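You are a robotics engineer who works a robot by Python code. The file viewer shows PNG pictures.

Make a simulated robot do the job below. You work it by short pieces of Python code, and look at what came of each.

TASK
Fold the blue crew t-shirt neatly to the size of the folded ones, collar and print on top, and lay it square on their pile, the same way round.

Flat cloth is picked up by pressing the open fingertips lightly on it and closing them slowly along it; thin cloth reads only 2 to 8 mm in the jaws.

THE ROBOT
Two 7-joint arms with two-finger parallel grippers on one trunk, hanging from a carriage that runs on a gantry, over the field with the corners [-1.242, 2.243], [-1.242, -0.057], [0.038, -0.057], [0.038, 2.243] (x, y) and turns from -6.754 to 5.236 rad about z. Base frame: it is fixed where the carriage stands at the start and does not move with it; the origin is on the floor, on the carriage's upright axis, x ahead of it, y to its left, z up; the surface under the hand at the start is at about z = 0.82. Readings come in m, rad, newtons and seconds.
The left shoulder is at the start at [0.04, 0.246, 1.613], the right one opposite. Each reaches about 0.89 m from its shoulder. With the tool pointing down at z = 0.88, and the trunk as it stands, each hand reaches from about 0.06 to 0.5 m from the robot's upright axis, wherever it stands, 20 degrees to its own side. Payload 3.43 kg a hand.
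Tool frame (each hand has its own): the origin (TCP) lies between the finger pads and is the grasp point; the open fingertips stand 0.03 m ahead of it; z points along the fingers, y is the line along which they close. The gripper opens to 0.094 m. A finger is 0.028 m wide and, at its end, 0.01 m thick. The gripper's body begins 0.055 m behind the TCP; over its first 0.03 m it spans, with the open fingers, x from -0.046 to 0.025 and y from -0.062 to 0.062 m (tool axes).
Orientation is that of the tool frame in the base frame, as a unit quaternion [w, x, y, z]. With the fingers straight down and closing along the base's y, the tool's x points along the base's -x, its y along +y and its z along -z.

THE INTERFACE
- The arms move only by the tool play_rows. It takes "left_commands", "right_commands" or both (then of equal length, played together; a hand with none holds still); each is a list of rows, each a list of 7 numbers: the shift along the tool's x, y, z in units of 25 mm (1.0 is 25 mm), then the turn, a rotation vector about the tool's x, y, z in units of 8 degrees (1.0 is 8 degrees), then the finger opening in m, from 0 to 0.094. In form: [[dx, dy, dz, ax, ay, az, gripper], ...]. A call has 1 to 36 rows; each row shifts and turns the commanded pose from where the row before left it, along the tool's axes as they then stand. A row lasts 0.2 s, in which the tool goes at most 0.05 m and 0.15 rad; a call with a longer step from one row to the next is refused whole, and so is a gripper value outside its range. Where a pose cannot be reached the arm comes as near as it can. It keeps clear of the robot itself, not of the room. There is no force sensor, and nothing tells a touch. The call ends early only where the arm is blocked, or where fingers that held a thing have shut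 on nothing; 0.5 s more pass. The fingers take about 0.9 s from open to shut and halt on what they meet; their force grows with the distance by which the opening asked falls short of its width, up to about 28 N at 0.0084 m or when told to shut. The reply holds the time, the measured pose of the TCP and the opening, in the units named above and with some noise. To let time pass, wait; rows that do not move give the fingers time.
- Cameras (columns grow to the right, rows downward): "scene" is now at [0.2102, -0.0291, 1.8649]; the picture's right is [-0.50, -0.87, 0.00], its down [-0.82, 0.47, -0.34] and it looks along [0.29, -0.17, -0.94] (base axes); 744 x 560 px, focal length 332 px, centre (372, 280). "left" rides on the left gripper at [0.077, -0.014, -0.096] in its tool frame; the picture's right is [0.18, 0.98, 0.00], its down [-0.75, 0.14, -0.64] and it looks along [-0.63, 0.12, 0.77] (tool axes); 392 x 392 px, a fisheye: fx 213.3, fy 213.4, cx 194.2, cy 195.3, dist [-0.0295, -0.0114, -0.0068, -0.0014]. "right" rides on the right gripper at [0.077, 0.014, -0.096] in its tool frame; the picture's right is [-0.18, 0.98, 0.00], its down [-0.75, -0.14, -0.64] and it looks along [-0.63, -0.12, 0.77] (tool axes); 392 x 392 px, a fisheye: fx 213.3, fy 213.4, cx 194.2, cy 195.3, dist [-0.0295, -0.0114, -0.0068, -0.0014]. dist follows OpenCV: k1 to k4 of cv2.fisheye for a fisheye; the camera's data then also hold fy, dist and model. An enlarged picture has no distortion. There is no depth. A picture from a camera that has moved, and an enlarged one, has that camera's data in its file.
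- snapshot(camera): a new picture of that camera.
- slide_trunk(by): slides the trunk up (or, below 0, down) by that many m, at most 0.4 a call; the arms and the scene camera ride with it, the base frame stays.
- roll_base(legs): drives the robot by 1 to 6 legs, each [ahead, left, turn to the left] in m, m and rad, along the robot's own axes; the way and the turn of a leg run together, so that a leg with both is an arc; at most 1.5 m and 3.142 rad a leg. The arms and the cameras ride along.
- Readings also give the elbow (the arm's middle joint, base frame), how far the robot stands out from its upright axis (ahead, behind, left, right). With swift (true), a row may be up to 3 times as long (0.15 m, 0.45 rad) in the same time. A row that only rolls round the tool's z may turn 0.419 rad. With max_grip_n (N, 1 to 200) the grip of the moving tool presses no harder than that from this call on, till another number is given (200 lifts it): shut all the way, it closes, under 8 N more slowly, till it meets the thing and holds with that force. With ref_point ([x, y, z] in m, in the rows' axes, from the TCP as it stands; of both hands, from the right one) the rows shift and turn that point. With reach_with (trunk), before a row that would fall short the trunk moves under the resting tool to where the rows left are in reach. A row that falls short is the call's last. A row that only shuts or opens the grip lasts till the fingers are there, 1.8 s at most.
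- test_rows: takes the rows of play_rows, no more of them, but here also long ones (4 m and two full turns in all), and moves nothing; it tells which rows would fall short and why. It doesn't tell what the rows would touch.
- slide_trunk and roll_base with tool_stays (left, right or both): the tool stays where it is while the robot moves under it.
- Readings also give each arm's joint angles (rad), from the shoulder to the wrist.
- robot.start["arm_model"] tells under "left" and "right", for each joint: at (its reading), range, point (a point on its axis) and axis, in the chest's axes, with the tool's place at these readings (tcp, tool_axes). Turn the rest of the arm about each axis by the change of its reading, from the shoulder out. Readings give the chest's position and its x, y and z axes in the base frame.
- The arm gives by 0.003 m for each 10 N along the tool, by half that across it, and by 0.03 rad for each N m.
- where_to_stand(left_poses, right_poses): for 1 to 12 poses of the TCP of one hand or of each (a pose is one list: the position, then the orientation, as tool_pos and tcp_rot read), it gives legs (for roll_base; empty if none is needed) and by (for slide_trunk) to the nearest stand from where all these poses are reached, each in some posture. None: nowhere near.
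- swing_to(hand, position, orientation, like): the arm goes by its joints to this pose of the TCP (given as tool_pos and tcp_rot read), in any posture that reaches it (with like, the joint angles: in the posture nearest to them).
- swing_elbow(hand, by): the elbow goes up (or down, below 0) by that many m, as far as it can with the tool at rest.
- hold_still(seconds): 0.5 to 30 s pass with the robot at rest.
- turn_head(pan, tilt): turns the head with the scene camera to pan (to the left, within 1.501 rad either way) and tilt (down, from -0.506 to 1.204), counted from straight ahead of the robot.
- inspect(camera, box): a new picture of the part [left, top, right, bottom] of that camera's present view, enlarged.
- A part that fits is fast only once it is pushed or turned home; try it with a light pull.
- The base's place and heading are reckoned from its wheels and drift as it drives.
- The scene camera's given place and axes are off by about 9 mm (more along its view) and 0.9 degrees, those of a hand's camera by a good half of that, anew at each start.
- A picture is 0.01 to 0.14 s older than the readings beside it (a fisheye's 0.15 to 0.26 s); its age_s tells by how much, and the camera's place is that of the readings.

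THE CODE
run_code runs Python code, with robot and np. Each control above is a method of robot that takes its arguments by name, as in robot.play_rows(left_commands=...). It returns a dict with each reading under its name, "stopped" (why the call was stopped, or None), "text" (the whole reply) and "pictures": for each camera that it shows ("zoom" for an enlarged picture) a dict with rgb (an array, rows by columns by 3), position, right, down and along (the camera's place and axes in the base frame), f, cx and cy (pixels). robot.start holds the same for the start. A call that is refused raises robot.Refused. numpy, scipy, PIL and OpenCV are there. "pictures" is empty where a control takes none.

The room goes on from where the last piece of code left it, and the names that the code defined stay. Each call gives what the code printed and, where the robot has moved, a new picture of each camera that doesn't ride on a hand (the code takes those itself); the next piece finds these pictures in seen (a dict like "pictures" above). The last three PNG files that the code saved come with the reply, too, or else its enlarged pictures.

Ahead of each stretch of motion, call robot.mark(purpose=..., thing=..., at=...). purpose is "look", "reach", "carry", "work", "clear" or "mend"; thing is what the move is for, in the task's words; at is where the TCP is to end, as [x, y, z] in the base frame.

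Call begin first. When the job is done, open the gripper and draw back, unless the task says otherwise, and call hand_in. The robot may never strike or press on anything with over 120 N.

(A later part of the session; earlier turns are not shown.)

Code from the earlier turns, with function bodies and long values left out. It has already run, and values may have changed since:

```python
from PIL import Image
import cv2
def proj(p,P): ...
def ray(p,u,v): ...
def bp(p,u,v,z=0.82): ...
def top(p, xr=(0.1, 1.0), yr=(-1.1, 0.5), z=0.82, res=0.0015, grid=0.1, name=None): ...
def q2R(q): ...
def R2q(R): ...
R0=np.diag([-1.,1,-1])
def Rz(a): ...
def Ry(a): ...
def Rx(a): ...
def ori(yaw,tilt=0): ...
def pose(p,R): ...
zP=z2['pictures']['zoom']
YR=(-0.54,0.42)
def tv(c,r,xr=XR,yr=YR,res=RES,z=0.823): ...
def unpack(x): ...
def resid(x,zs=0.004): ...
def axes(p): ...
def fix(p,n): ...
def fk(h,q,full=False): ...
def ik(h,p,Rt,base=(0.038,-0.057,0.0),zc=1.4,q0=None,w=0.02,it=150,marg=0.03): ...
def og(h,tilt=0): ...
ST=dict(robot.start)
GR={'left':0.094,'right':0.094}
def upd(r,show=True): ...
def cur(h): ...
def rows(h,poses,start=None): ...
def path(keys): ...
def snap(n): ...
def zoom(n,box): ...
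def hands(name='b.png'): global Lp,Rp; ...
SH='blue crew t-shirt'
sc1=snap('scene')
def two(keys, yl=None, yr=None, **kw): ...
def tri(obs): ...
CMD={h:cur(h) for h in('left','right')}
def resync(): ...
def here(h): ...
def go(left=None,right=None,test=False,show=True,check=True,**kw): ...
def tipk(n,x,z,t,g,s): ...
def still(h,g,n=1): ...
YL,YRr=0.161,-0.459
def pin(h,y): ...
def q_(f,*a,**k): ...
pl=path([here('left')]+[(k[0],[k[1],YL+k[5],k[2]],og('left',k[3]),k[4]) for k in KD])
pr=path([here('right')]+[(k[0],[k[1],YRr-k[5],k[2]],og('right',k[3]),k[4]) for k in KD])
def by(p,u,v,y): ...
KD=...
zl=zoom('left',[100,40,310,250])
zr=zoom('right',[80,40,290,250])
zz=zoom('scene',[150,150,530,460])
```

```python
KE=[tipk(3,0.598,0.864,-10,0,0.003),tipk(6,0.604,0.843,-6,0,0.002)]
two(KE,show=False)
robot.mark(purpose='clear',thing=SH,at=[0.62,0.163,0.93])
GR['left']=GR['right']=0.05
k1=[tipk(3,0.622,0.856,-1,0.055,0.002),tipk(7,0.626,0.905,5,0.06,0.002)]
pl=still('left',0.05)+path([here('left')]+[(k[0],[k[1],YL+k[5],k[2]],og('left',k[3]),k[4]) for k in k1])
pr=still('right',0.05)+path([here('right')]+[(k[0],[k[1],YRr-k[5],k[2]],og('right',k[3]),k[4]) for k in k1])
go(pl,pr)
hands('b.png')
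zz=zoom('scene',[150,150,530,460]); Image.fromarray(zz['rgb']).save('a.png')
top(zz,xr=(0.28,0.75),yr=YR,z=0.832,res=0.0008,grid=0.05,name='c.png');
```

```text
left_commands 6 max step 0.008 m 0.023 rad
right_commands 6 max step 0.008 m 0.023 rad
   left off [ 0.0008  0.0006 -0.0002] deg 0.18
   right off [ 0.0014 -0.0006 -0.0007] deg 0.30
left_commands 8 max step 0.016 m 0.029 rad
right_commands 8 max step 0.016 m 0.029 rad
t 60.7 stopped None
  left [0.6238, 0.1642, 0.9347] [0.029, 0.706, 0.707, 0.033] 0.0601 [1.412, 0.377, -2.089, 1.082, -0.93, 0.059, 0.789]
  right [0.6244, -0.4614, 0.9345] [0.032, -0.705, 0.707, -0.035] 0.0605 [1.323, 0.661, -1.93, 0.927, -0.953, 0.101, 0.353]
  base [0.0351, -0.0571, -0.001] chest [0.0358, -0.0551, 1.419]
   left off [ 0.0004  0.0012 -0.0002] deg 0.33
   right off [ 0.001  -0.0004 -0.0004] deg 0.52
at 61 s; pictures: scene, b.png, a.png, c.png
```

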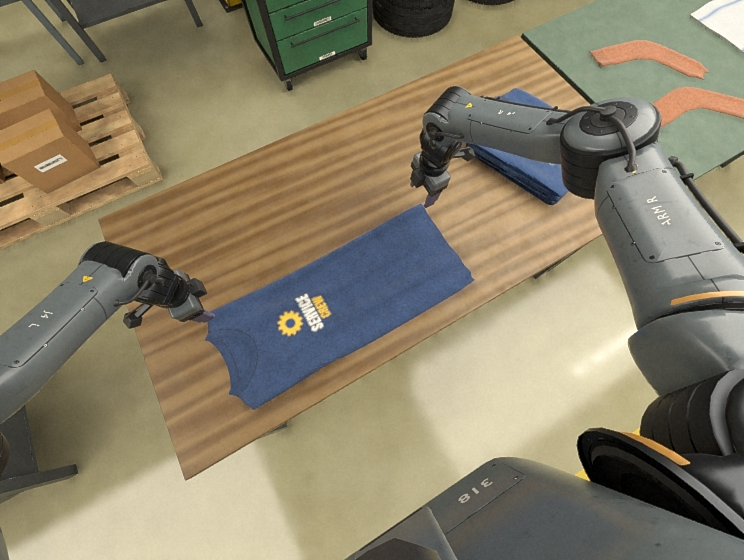

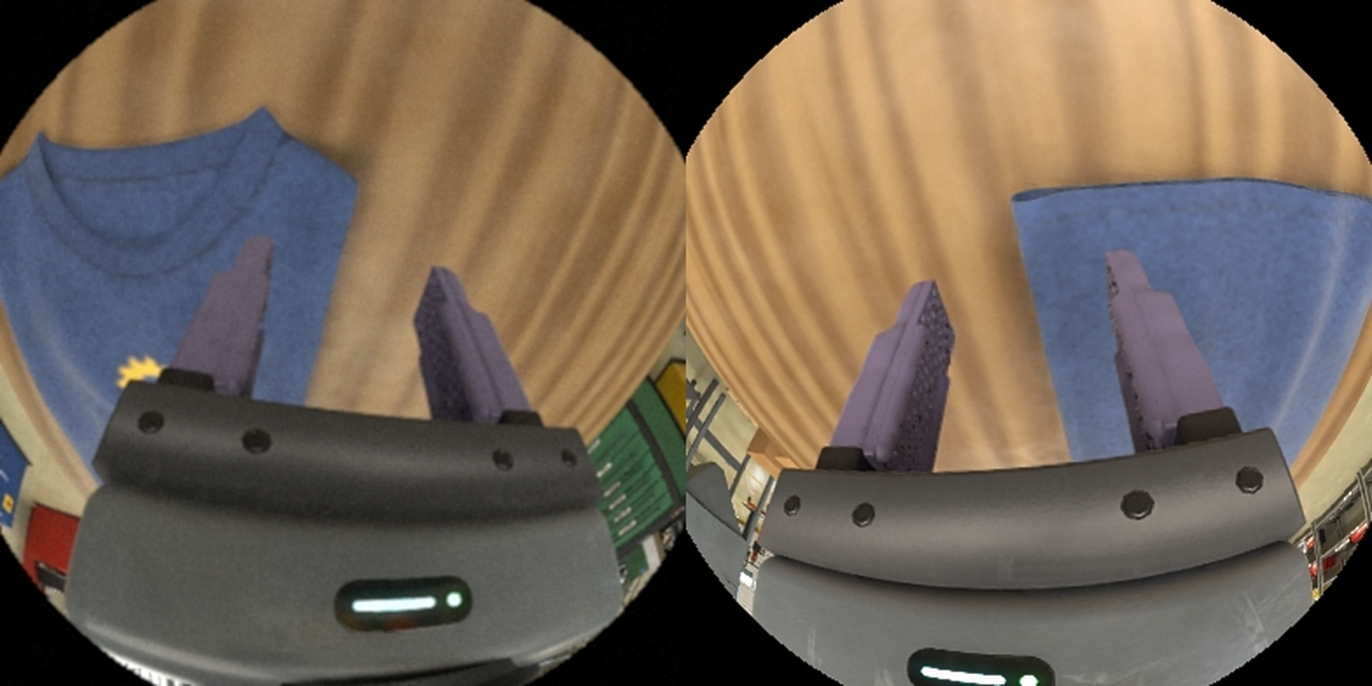

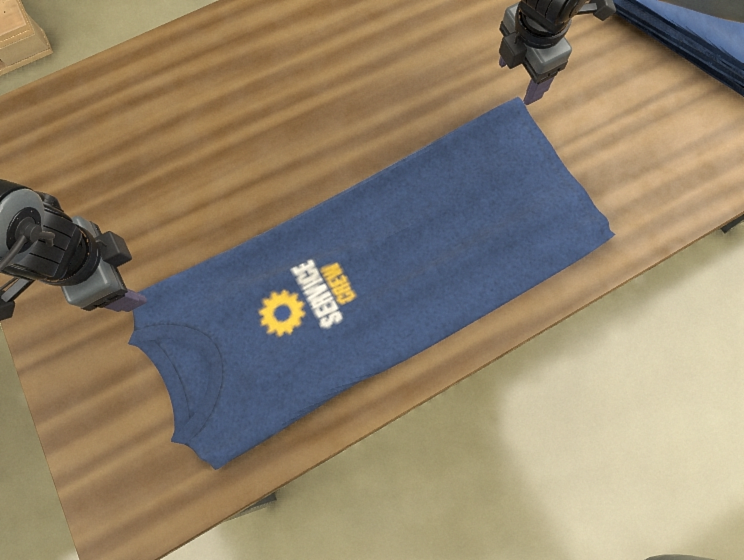

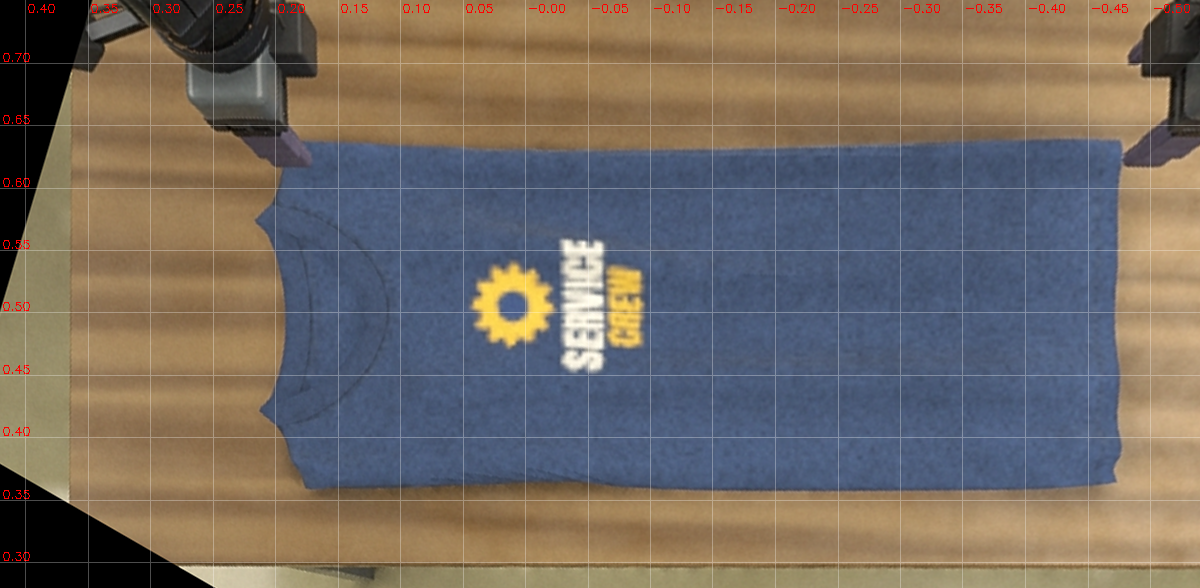

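```python
print(ST['t'], CMD['left'][0], CMD['right'][0], GR)
def topf(p,c,ang,ln=(-0.25,0.25),wd=(-0.22,0.22),z=0.868,res=0.0006,grid=0.05,name=None):
    # view in a frame at c with 'up' along heading ang; columns grow to the frame's right
    el=np.array([np.cos(np.radians(ang)),np.sin(np.radians(ang))]); ew=np.array([el[1],-el[0]])
    ls=np.arange(ln[1],ln[0],-res); ws=np.arange(wd[0],wd[1],res)
    A,B=np.meshgrid(ls,ws,indexing='ij'); XY=np.array(c)+A[...,None]*el+B[...,None]*ew
    uv=proj(p,np.dstack([XY,np.full_like(A,z)])).astype(np.float32)
    im=cv2.remap(np.ascontiguousarray(p['rgb']),uv[...,0],uv[...,1],cv2.INTER_CUBIC); ov=im.copy()
    for l in np.arange(np.ceil(ln[0]/grid)*grid,ln[1],grid):
        r=int(round((ln[1]-l)/res)); cv2.line(ov,(0,r),(im.shape[1],r),(255,255,255),1); [cv2.putText(o,'%.2f'%l,(2,r-2),0,0.4,(255,0,0),1) for o in(im,ov)]
    for w in np.arange(np.ceil(wd[0]/grid)*grid,wd[1],grid):
        c_=int(round((w-wd[0])/res)); cv2.line(ov,(c_,0),(c_,im.shape[0]),(255,255,255),1); [cv2.putText(o,'%.2f'%w,(c_+2,12),0,0.4,(255,0,0),1) for o in(im,ov)]
    im=cv2.addWeighted(im,0.7,ov,0.3,0)
    if name: Image.fromarray(im).save(name)
    return im
PC=(0.645,-0.882);PA=19.5
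zPf=fix(zP,'scene')
Image.fromarray(np.hstack([topf(zPf,PC,PA),topf(sc1,PC,PA)])).save('a.png')
Image.fromarray(np.hstack([topf(zPf,PC,PA,z=0.825),topf(sc1,PC,PA,z=0.825)])).save('b.png')
a=topf(Lp,(0.5,0),90,ln=(-0.1,0.3),wd=(-0.2,0.2),z=0.83);b=topf(Rp,(0.5,0),90,ln=(-0.55,-0.15),wd=(-0.2,0.2),z=0.83)
Image.fromarray(np.hstack([a[:666],b[:666]])).save('c.png')
```

```text
60.7 [0.6234 0.163  0.9349] [ 0.6234 -0.461   0.9349] {'left': np.float64(0.06), 'right': np.float64(0.06)}
at 61 s; pictures: a.png, b.png, c.png
```

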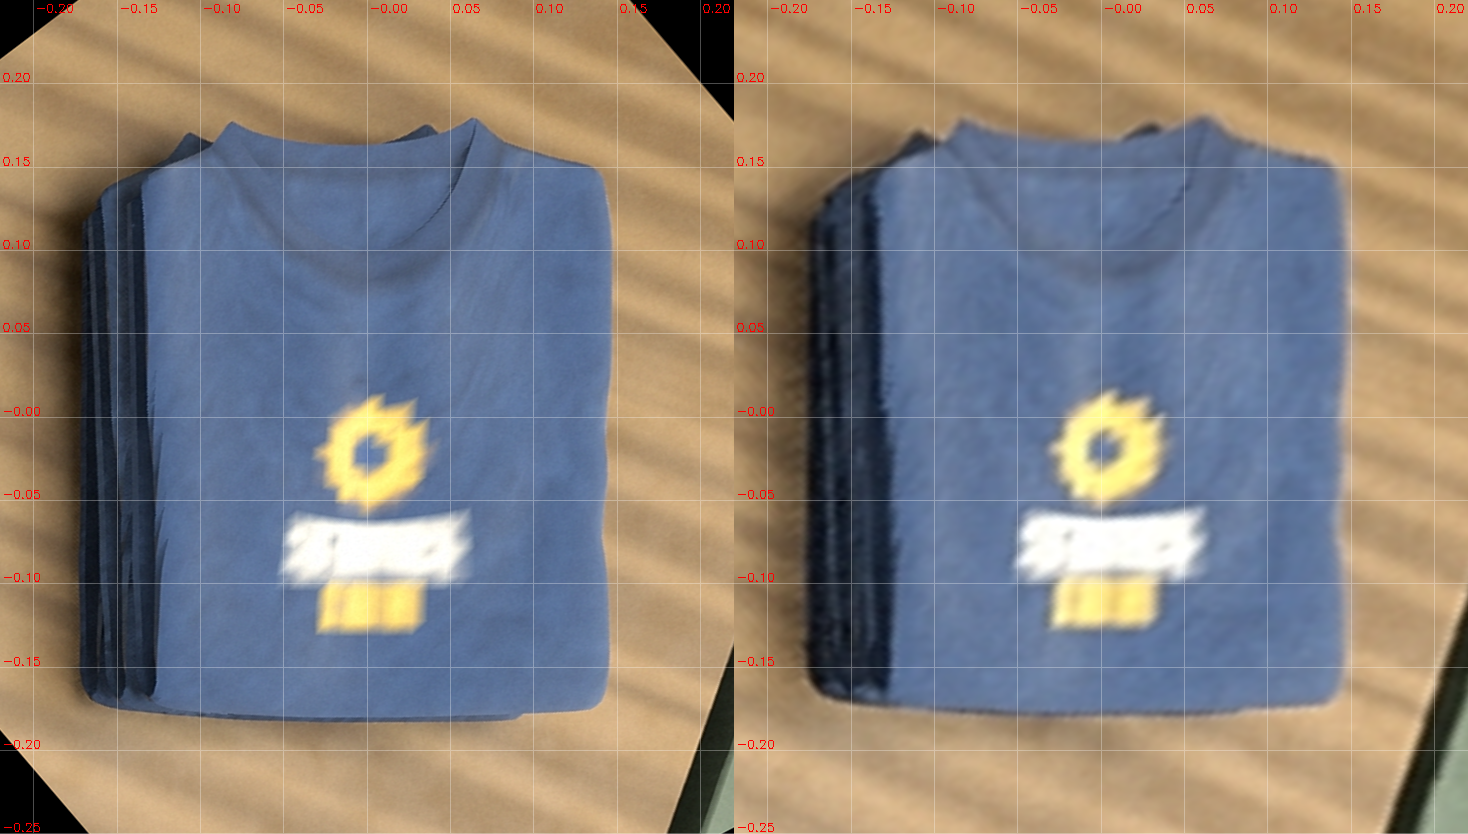

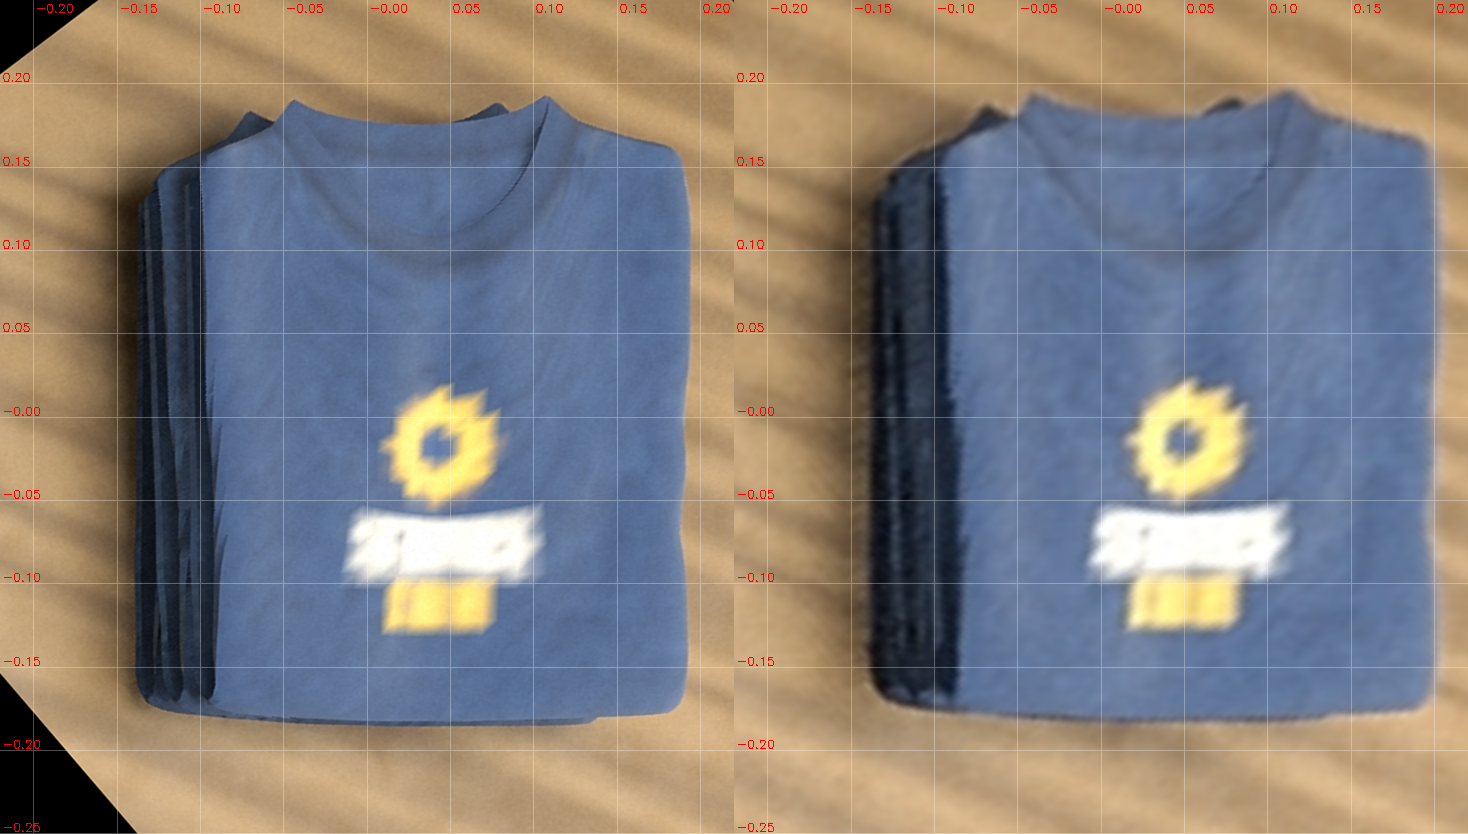

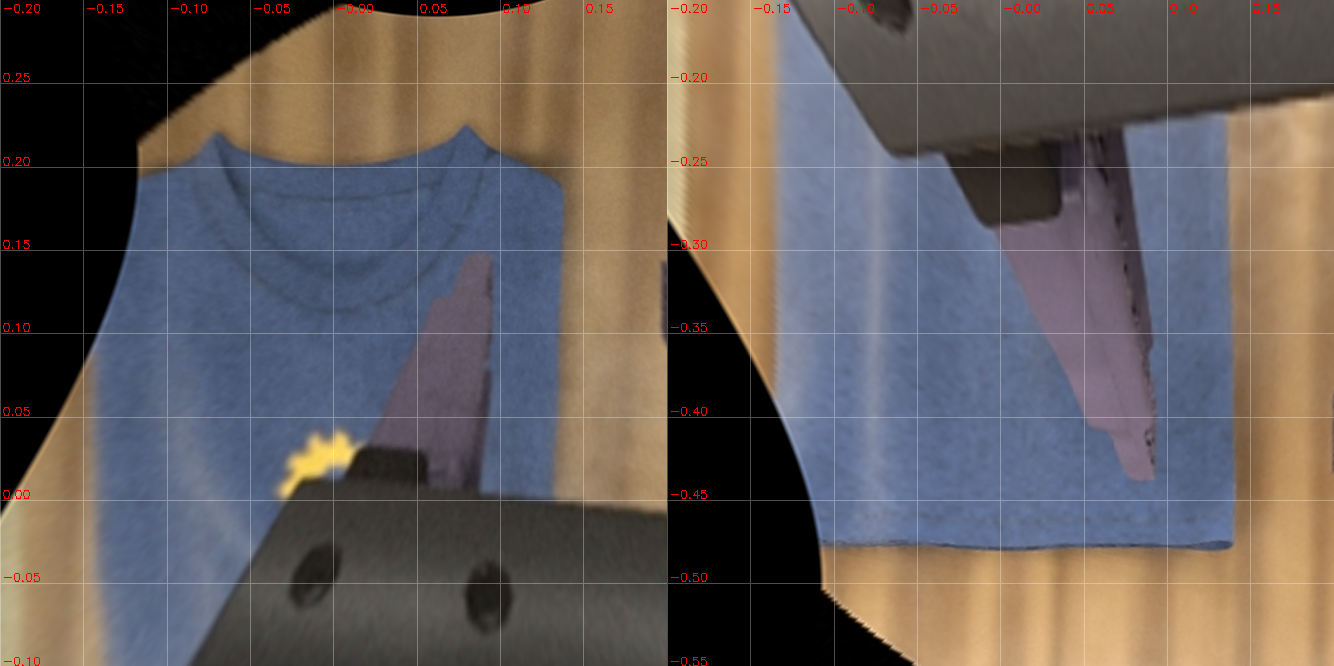

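```python
from scipy.optimize import minimize_scalar
def E(a): a=np.radians(a); return np.array([np.cos(a),np.sin(a)]),np.array([np.sin(a),-np.cos(a)])
LL,WW=np.meshgrid(np.linspace(-0.165,0.145,14),np.linspace(-0.128,0.128,12),indexing='ij')
MM=2+2*(np.abs(WW)>0.035)+1.2*((LL>-0.1)&(LL<0.08)&(np.abs(WW)<0.09))
def trail(pathxy,psi0,gb=(-0.152,0.105),free=0.09):
    l=(LL-gb[0]).ravel(); w=(WW-gb[1]).ravel(); m=MM.ravel()*np.clip((np.hypot(l,w)-free)/0.03+0.5,0,1)
    psi=psi0; out=[psi]
    for a,b in zip(pathxy[:-1],pathxy[1:]):
        v=b-a; el,ew=E(psi); r=l[:,None]*el+w[:,None]*ew; rp=np.c_[-r[:,1],r[:,0]]; s=np.linalg.norm(v)
        if s>1e-9:
            om=minimize_scalar(lambda o:(m*np.linalg.norm(v/s+o*rp,axis=1)).sum(),bounds=(-8,8),method='bounded').x
            psi+=np.degrees(om*s)
        out.append(psi)
    return np.array(out)
from scipy.interpolate import CubicSpline
def spl(pts,n=60):
    pts=np.array(pts,float); s=np.r_[0,np.cumsum(np.linalg.norm(np.diff(pts,axis=0),axis=1))]
    return CubicSpline(s,pts,bc_type='natural')(np.linspace(0,s[-1],n))
elP,ewP=E(PA); GB=(-0.152,0.105); G=np.array(PC)+GB[0]*elP+(GB[1]+0.003)*ewP
print('G',G,np.linalg.norm(G-[0.036,-0.055]))
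def draw(pxy,ps,name,gb=GB):
    im=np.full((800,900,3),255,np.uint8); f=lambda p:(int((0.1-p[1])/0.0015),int((1.25-p[0])/0.0015))
    def rect(c,a,col,t=1):
        el,ew=E(a); cv2.polylines(im,[np.array([f(c+x*el+y*ew) for x,y in((-.177,-.14),(-.177,.14),(.145,.14),(.178,.07),(.178,-.08),(.145,-.14))])],True,col,t)
    cv2.rectangle(im,f((0.298,0.365)),f((1.065,-1.19)),(150,100,0),1); rect(np.array(PC),PA,(0,0,255),2)
    for i in np.linspace(0,len(pxy)-1,7).astype(int):
        el,ew=E(ps[i]); rect(pxy[i]-gb[0]*el-gb[1]*ew,ps[i],(200,0,0))
    cv2.polylines(im,[np.array([f(p) for p in pxy])],False,(0,150,0),2); Image.fromarray(im).save(name)
for i,(pts,p0) in enumerate([([(0.76,-0.40),(0.80,-0.58),(0.785,-0.72),(0.68,-0.875),G],55),([(0.78,-0.45),(0.815,-0.60),(0.80,-0.73),(0.69,-0.88),G],45),([(0.70,-0.30),(0.80,-0.52),(0.81,-0.72),(0.70,-0.885),G],75)]):
    pxy=spl(pts); ps=trail(pxy,p0); print(np.round(ps[::6],1),ps[-1]); draw(pxy,ps,'abc'[i]+'.png')
```

```text
G [ 0.5378 -1.0345] 1.1005812392091858
[55.  59.  60.8 59.9 56.1 49.4 41.  33.1 27.1 22.7] 19.990538626839026
[45.  51.6 55.1 55.  51.4 44.6 36.6 29.3 23.8 19.8] 17.192951250721602
[75.  77.1 77.4 75.4 70.9 63.2 52.2 40.1 29.9 22.1] 17.185280335687608
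at 61 s; pictures: a.png, b.png, c.png
```

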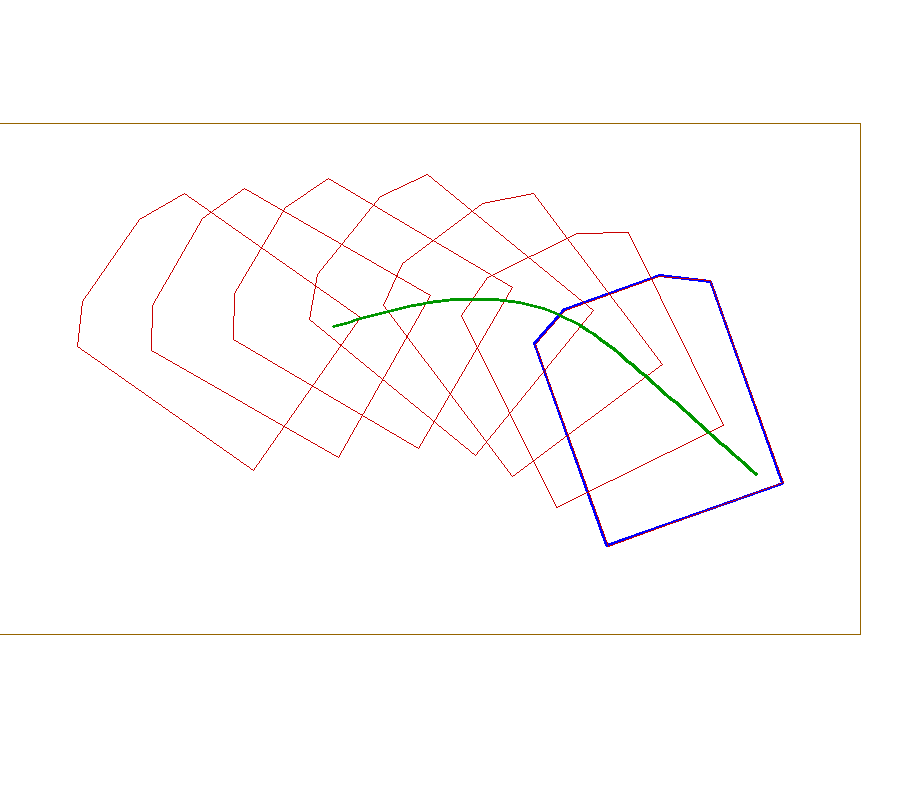

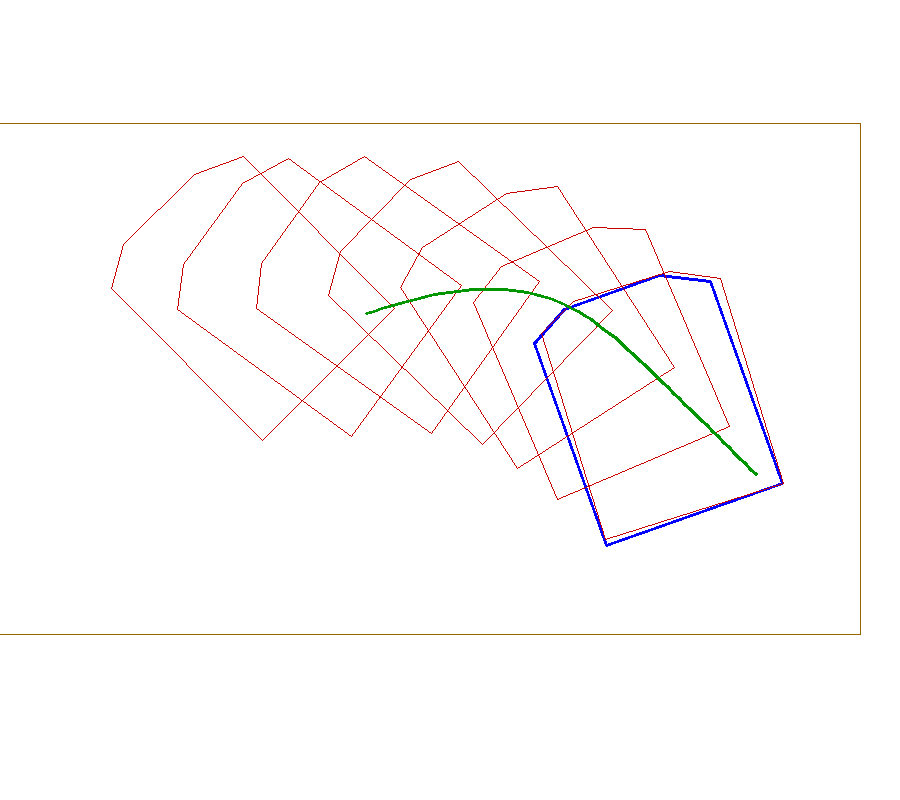

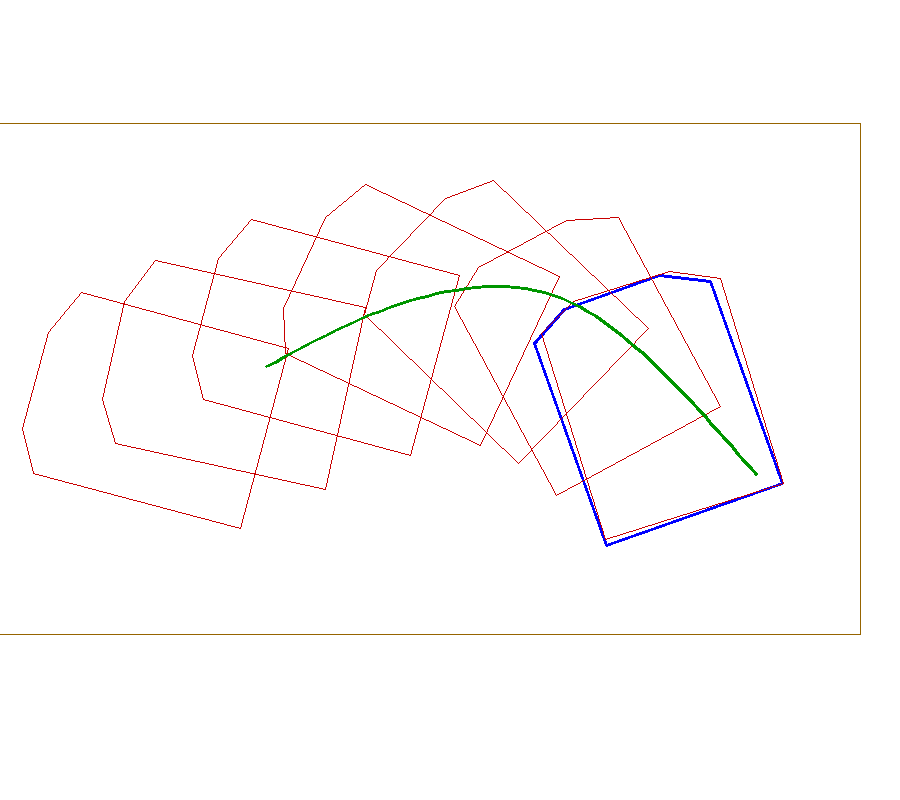

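```python
def oc(h,psi,al,ro=0): return Rz(psi-90)@Rx(ro)@Ry(-al)@(Rz(180) if h=='right' else np.eye(3))@R0
def tk(n,tip,Rm,g): return (n,np.array(tip,float)-0.03*Rm[:,2],Rm,g)
SEP=0.204
def pair(n,xy,z,psi,ro,g,al=30,sp=0.0,all_=None):
    el,ew=E(psi); l=np.array(xy)-ew*(SEP+sp)
    return tk(n,[l[0],l[1],z],oc('left',psi,al if all_ is None else all_,ro),g),tk(n,[xy[0],xy[1],z],oc('right',psi,al,ro),g)
def both(keys,**kw):
    pl=path([here('left')]+[k[0] for k in keys]); pr=path([here('right')]+[k[1] for k in keys]); return go(pl,pr,**kw)
YF=-0.143
seq=[pair(8,(0.606,YF),0.875,90,0,0.08),pair(10,(0.606,YF),0.829,90,0,0.08),pair(11,(0.606,YF+0.033),0.829,90,0,0),
     pair(15,(0.62,0.0),0.98,90,0,0),pair(19,(0.68,0.08),1.12,86,0,0),pair(21,(0.72,0.07),1.175,82,0,0),pair(27,(0.695,-0.11),0.99,82,15,0),pair(33,(0.67,-0.28),0.85,82,25,0)]
both(seq,test=True)
```

```text
left_commands 33 max step 0.083 m 0.202 rad
right_commands 33 max step 0.069 m 0.202 rad
left hand would fall short: row 20, 21, 22, 32, 33 (row 20: the arm would meet the robot's body; short by 0.027 m and 0.017 rad; no clear posture reaches the last pose from here; it does with the tool turned by [-0.436, 0.175, -0.244] rad about the base axes; with reach_with the robot looks for a place from which the rows are in reach)
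at 61 s; pictures: scene
```

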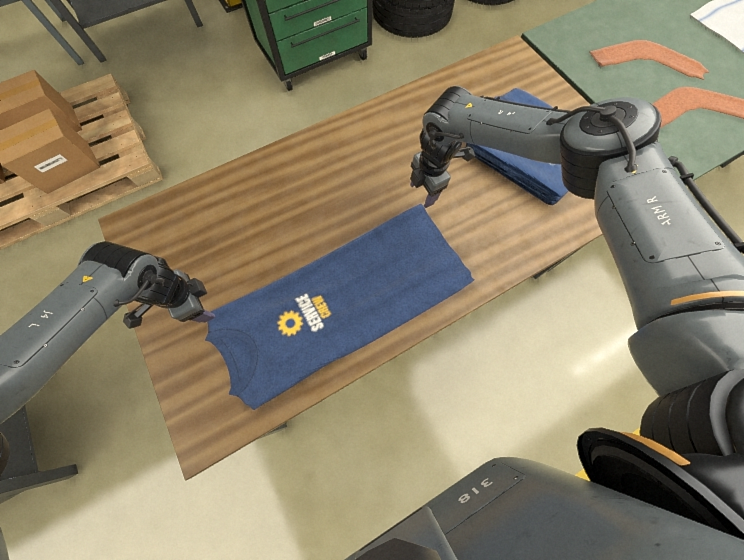

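```python
def mk(topxy,psi,endxy,ro,zt=1.17,al=30,alt=None):
    alt=al if alt is None else alt
    a=np.array([0.606,YF+0.033]); t=np.array(topxy); e=np.array(endxy)
    return [pair(8,(0.606,YF),0.875,90,0,0.08),pair(10,(0.606,YF),0.829,90,0,0.08),pair(11,a,0.829,90,0,0),
     pair(16,a+(t-a)*[0.3,0.6],0.99,90-(90-psi)*0.3,0,0),pair(21,t,zt,psi,0,0,all_=alt),pair(27,(t+e)/2,(zt+0.85)/2,psi,ro*0.6,0),pair(33,e,0.85,psi,ro,0)]
for t,psi,e,ro,alt in [((0.72,0.02),82,(0.67,-0.25),15,30),((0.72,0.07),75,(0.65,-0.24),15,30),((0.74,0.0),75,(0.66,-0.27),10,30),((0.72,0.07),82,(0.67,-0.22),20,45),((0.66,0.07),85,(0.63,-0.22),20,30),((0.75,0.05),70,(0.65,-0.25),10,30),((0.72,0.1),70,(0.62,-0.2),20,30)]:
    print(t,psi,e,ro,alt,q_(both,mk(t,psi,e,ro,alt=alt),test=True))
```

```text
(0.72, 0.02) 82 (0.67, -0.25) 15 30 left hand would fall short: row 21, 33 (row 21: the arm would meet the robot's body; short by 0.015 m and 0.017 rad; the last pose is in reach with the trunk moved by -0.05 m; with reach_with the robot looks for a place from which
(0.72, 0.07) 75 (0.65, -0.24) 15 30 left hand would fall short: row 19, 20, 21, 22, 23 (row 19: the arm would meet the robot's body; short by 0.013 m and 0.0 rad; another posture of the arm reaches the last pose; with reach_with the robot looks for a place from whic
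(0.74, 0.0) 75 (0.66, -0.27) 10 30 left hand would fall short: row 20, 21, 22, 23 (row 20: the arm would meet the robot's body; short by 0.022 m and 0.017 rad; another posture of the arm reaches the last pose; with reach_with the robot looks for a place from which 
(0.72, 0.07) 82 (0.67, -0.22) 20 45 every row is in reach
(0.66, 0.07) 85 (0.63, -0.22) 20 30 left hand would fall short: row 21, 22, 33 (row 21: the arm would meet the robot's body; short by 0.015 m and 0.017 rad; the last pose is in reach with the trunk moved by -0.05 m; with reach_with the robot looks for a place from w
(0.75, 0.05) 70 (0.65, -0.25) 10 30 right hand would fall short: row 21 (row 21: joint 2 at its end (1 is at the shoulder); short by 0.007 m and 0.017 rad; another posture of the arm reaches the last pose; with reach_with the robot looks for a place from which the r
(0.72, 0.1) 70 (0.62, -0.2) 20 30 right hand would fall short: row 20, 21, 22 (row 20: joint 2 at its end (1 is at the shoulder); short by 0.026 m and 0.035 rad; another posture of the arm reaches the last pose; with reach_with the robot looks for a place from whi
at 61 s; pictures: scene
```

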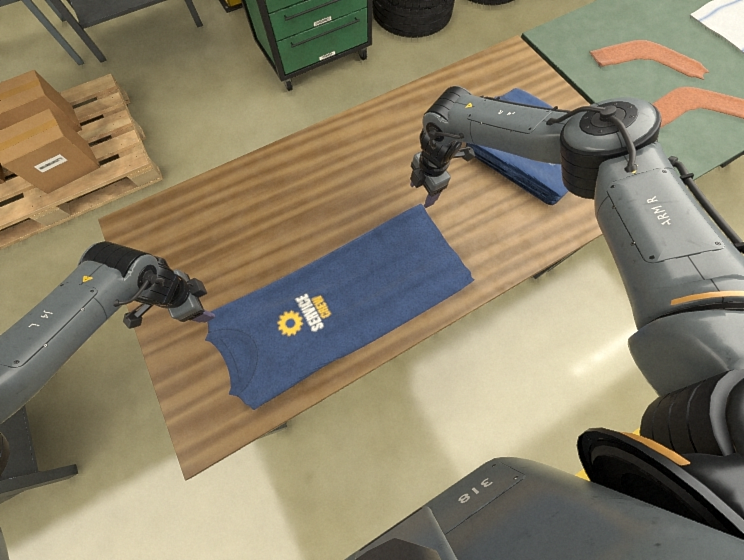

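```python
AL=40
def pair(n,xy,z,psi,ro,g,al=30,sp=0.0,all_=None,dzl=0.001):
    el,ew=E(psi); l=np.array(xy)-ew*(SEP+sp)
    return tk(n,[l[0],l[1],z+dzl],oc('left',psi,AL if all_ is None else all_,ro),g),tk(n,[xy[0],xy[1],z],oc('right',psi,al,ro),g)
def mk(topxy,psi,endxy,ro,zt=1.17):
    a=np.array([0.606,YF+0.033]); t=np.array(topxy); e=np.array(endxy)
    return [pair(8,(0.606,YF),0.875,90,0,0.08),pair(10,(0.606,YF),0.829,90,0,0.08),pair(11,a,0.829,90,0,0),
     pair(16,a+(t-a)*[0.3,0.6],0.99,90-(90-psi)*0.3,0,0),pair(21,t,zt,psi,0,0),pair(27,(t+e)/2,(zt+0.85)/2,psi,ro*0.6,0),pair(33,e,0.85,psi,ro,0)]
for AL in (35,40):
  for t,psi,e,ro,zt in [((0.72,0.08),82,(0.67,-0.24),20,1.17),((0.72,0.08),82,(0.67,-0.24),20,1.15),((0.70,0.1),84,(0.665,-0.23),25,1.15),((0.73,0.07),78,(0.66,-0.26),20,1.15)]:
    print(AL,t,psi,e,ro,zt,q_(both,mk(t,psi,e,ro,zt),test=True))
```

```text
35 (0.72, 0.08) 82 (0.67, -0.24) 20 1.17 left hand would fall short: row 21, 22 (row 21: the arm would meet the robot's body; short by 0.019 m and 0.017 rad; another posture of the arm reaches the last pose; with reach_with the robot looks for a place from which the rows
35 (0.72, 0.08) 82 (0.67, -0.24) 20 1.15 every row is in reach
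35 (0.7, 0.1) 84 (0.665, -0.23) 25 1.15 left hand would fall short: row 33 (row 33: the arm would meet the robot's body; short by 0.017 m and 0.017 rad; the last pose is in reach with the trunk moved by -0.05 m; with reach_with the robot looks for a place from which the
35 (0.73, 0.07) 78 (0.66, -0.26) 20 1.15 left hand would fall short: row 21 (row 21: the arm would meet the robot's body; short by 0.009 m and 0.017 rad; another posture of the arm reaches the last pose; with reach_with the robot looks for a place from which the rows are
40 (0.72, 0.08) 82 (0.67, -0.24) 20 1.17 every row is in reach
40 (0.72, 0.08) 82 (0.67, -0.24) 20 1.15 every row is in reach
40 (0.7, 0.1) 84 (0.665, -0.23) 25 1.15 left hand would fall short: row 33 (row 33: the arm would meet the robot's body; short by 0.014 m and 0.017 rad; the last pose is in reach with the trunk moved by -0.05 m; with reach_with the robot looks for a place from which the
40 (0.73, 0.07) 78 (0.66, -0.26) 20 1.15 every row is in reach
at 61 s; pictures: scene
```

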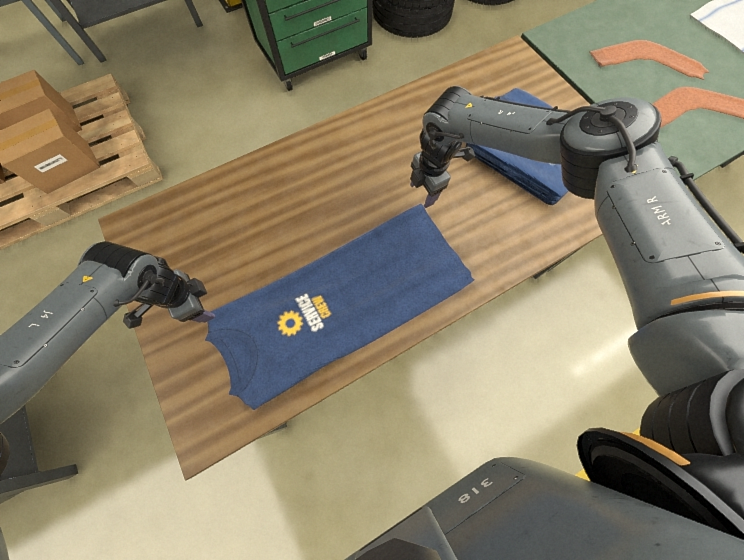

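```python
AL=40
pxy=spl([(0.67,-0.24),(0.795,-0.51),(0.805,-0.72),(0.695,-0.885),G],13); ps=trail(spl([(0.67,-0.24),(0.795,-0.51),(0.805,-0.72),(0.695,-0.885),G],61),82)[::5]
print(np.round(ps,1))
for hd,zc in ((0.26,1.13),(0.15,1.13),(0.26,1.2)):
    print(hd,zc); q=np.array([0.8,0.3,0.0,1.0,0,-1,2.0])
    for i,(xy,p_) in enumerate(zip(pxy,ps)):
        al=np.interp(i,[0,6,12],[35,52,55]); k=tk(0,[xy[0],xy[1],np.interp(i,[0,4,7,12],[0.86,0.88,0.93,0.89])],oc('right',p_,al,25),0)
        q,e,el=ik('right',k[1],k[2],base=(0.036,-0.055,hd),zc=zc,q0=q)
        if i%2==0: print('  ',np.round(xy,2),'err %.4f'%e,np.round(q,2),np.round(el,2))
for al,ro in((50,20),(55,25),(60,25)):
    k=tk(0,[G[0],G[1],0.89],oc('right',PA,al,ro),0); print(al,ro,robot.where_to_stand(right_poses=[pose(k[1],k[2])])['text'].replace('\n',' '))
s_=snap('scene')
for z in (1.45,1.5,1.55): print(z,bp(s_,500,457,z),bp(s_,330,557,z))
```

```text
[82.  82.1 81.7 80.2 77.6 73.6 67.7 59.3 48.8 38.4 29.8 23.1 18. ]
0.26 1.13
   [ 0.67 -0.24] err 0.0002 [ 0.34 -0.17  0.32  2.06  0.59 -1.69  2.77] [ 0.26 -0.2   0.82]
   [ 0.74 -0.38] err 0.0002 [ 0.68 -0.14  0.78  1.77  0.52 -1.62  2.41] [ 0.35 -0.2   0.88]
   [ 0.8  -0.52] err 0.0002 [ 0.96  0.08  1.1   1.41  0.41 -1.44  2.26] [ 0.42 -0.26  0.95]
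   [ 0.81 -0.68] err 0.0002 [ 1.12  0.37  1.24  1.08  0.33 -1.2   2.27] [ 0.45 -0.36  1.01]
   [ 0.76 -0.81] err 0.0000 [ 1.12  0.56  1.29  0.95  0.37 -0.98  2.36] [ 0.43 -0.42  1.02]
   [ 0.65 -0.93] err 0.0000 [ 1.06  0.7   1.41  0.92  0.38 -0.79  2.42] [ 0.4  -0.46  1.02]
   [ 0.54 -1.03] err 0.0000 [ 0.96  0.95  1.58  0.69  0.33 -0.62  2.48] [ 0.35 -0.53  1.03]
0.15 1.13
   [ 0.67 -0.24] err 0.0001 [ 0.38 -0.21  0.21  1.96  0.59 -1.65  2.78] [ 0.25 -0.21  0.83]
   [ 0.74 -0.38] err 0.0002 [ 0.71 -0.21  0.7   1.69  0.48 -1.56  2.46] [ 0.34 -0.21  0.89]
   [ 0.8  -0.52] err 0.0000 [ 0.98  0.    1.03  1.32  0.36 -1.37  2.33] [ 0.4  -0.28  0.96]
   [ 0.81 -0.68] err 0.0000 [ 1.14  0.29  1.16  0.98  0.28 -1.13  2.35] [ 0.42 -0.37  1.01]
   [ 0.76 -0.81] err 0.0000 [ 1.16  0.48  1.19  0.87  0.33 -0.92  2.44] [ 0.4  -0.43  1.02]
   [ 0.65 -0.93] err 0.0000 [ 1.09  0.6   1.28  0.86  0.37 -0.75  2.51] [ 0.38 -0.47  1.02]
   [ 0.54 -1.03] err 0.0000 [ 1.02  0.84  1.41  0.65  0.32 -0.6   2.57] [ 0.33 -0.54  1.03]
0.26 1.2
   [ 0.67 -0.24] err 0.0002 [ 0.36 -0.37  0.5   1.96  0.69 -1.5   2.43] [ 0.25 -0.14  0.91]
   [ 0.74 -0.38] err 0.0002 [ 0.74 -0.25  1.    1.69  0.51 -1.46  2.2 ] [ 0.35 -0.17  0.96]
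   [ 0.8  -0.52] err 0.0002 [ 0.98  0.05  1.29  1.33  0.36 -1.31  2.12] [ 0.42 -0.25  1.02]
   [ 0.81 -0.68] err 0.0000 [ 1.1   0.37  1.42  0.98  0.27 -1.08  2.16] [ 0.44 -0.36  1.07]
   [ 0.76 -0.81] err 0.0000 [ 1.1   0.57  1.49  0.86  0.29 -0.86  2.25] [ 0.42 -0.42  1.08]
   [ 0.65 -0.93] err 0.0000 [ 1.04  0.71  1.62  0.8   0.29 -0.66  2.33] [ 0.4  -0.47  1.08]
   [ 0.54 -1.03] err 0.0000 [ 0.85  1.01  1.83  0.48  0.23 -0.45  2.41] [ 0.32 -0.55  1.09]
50 20 legs: None by: None
55 25 legs: [[0.0, 0.0, 0.262]] by: -0.4
60 25 legs: [[0.0, 0.0, 0.262]] by: -0.4
1.45 [ 0.1744 -0.1327  1.45  ] [ 0.182  -0.0195  1.45  ]
1.5 [ 0.1896 -0.1215  1.5   ] [ 0.1955 -0.0332  1.5   ]
1.55 [ 0.2048 -0.1103  1.55  ] [ 0.209  -0.0469  1.55  ]
at 61 s; pictures: scene
```

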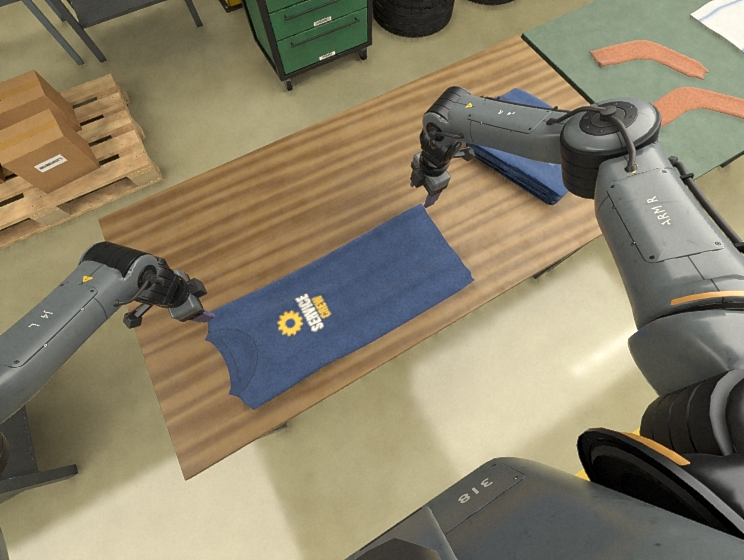

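```python
robot.mark(purpose='reach',thing=SH+': cross fold line',at=[0.591,YF,0.855])
both([pair(14,(0.606,YF),0.866,90,0,0.08),pair(17,(0.606,YF),0.84,90,0,0.08),pair(20,(0.606,YF),0.8275,90,0,0.08)])
hands('b.png'); zz=zoom('scene',[150,150,530,460]); Image.fromarray(zz['rgb']).save('a.png')
print(ST['left_elbow'],ST['right_elbow'])
```

```text
left_commands 20 max step 0.049 m 0.119 rad
right_commands 20 max step 0.041 m 0.116 rad
t 65.2 stopped None
  left [0.3851, -0.1435, 0.8555] [0.345, -0.002, 0.938, 0.001] 0.08 [0.831, -0.031, -1.969, 1.398, -0.611, -1.342, 2.573]
  right [0.594, -0.1436, 0.856] [0.002, 0.965, -0.002, 0.263] 0.0784 [1.22, 0.209, -2.166, 1.222, -0.552, -0.576, -0.59]
  base [0.0351, -0.0571, -0.001] chest [0.0362, -0.0552, 1.4179]
   left off [ 0.0024 -0.0005  0.004 ] deg 0.46
   right off [ 0.003  -0.0006  0.0025] deg 0.59
[0.317, 0.152, 1.181] [0.386, -0.346, 1.286]
at 65 s; pictures: scene, b.png, a.png
```

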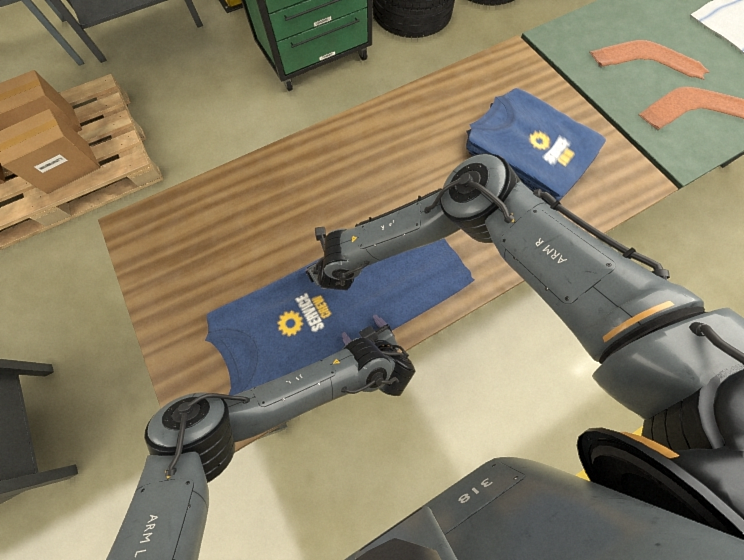

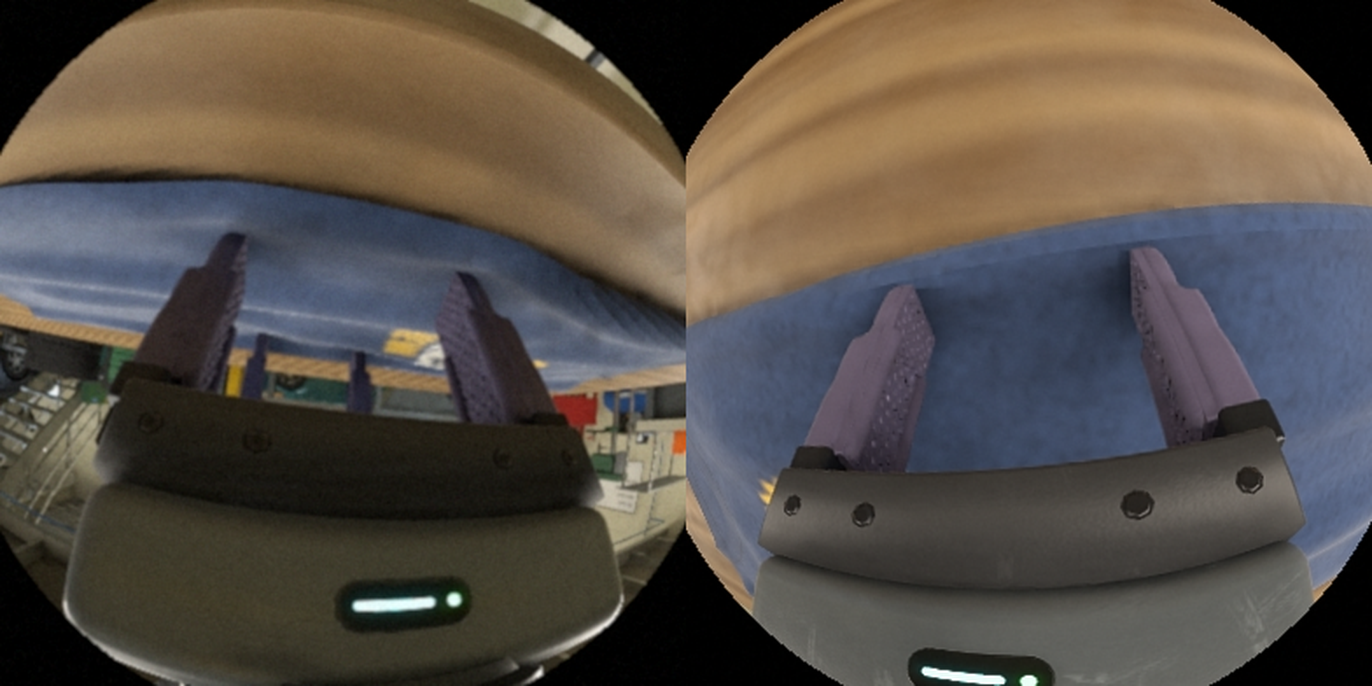

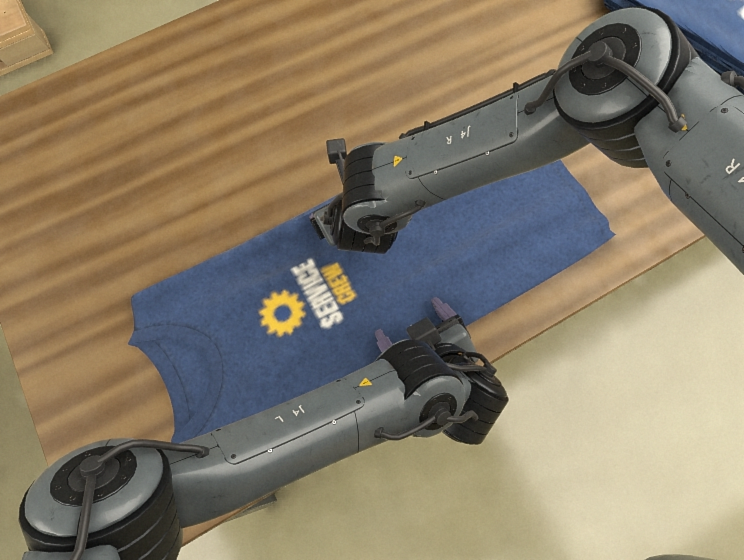

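```python
gs=np.linspace(0.08,0.014,13)[1:]
ks=[pair(0,(0.606,YF+(0.08-g)/2),0.8277,90,0,g,dzl=0.002) for g in gs]+[pair(0,(0.606,YF+0.0345),0.8277,90,0,0.0,dzl=0.002)]*2
go([k[0][1:] for k in ks],[k[1][1:] for k in ks])
hands('b.png'); zz=zoom('scene',[150,150,530,460]); Image.fromarray(zz['rgb']).save('a.png')
zl=zoom('left',[100,40,310,250]); zr=zoom('right',[80,40,290,250])
Image.fromarray(np.hstack([zl['rgb'],zr['rgb']])).resize((1568,784),Image.LANCZOS).save('c.png')
```

```text
left_commands 14 max step 0.003 m 0.000 rad
right_commands 14 max step 0.003 m 0.000 rad
t 68.6 stopped None
  left [0.3858, -0.1115, 0.8559] [0.345, -0.005, 0.938, -0.004] 0.009 [0.867, 0.056, -2.007, 1.501, -0.576, -1.344, 2.587]
  right [0.5955, -0.1107, 0.8564] [0.003, 0.964, -0.001, 0.265] 0.0078 [1.196, 0.133, -2.131, 1.154, -0.595, -0.583, -0.579]
  base [0.0351, -0.0571, -0.001] chest [0.0365, -0.0558, 1.4176]
   left off [ 0.0031 -0.003   0.0032] deg 0.83
   right off [ 0.0045 -0.0022  0.0027] deg 0.83
at 69 s; pictures: scene, b.png, a.png, c.png
```

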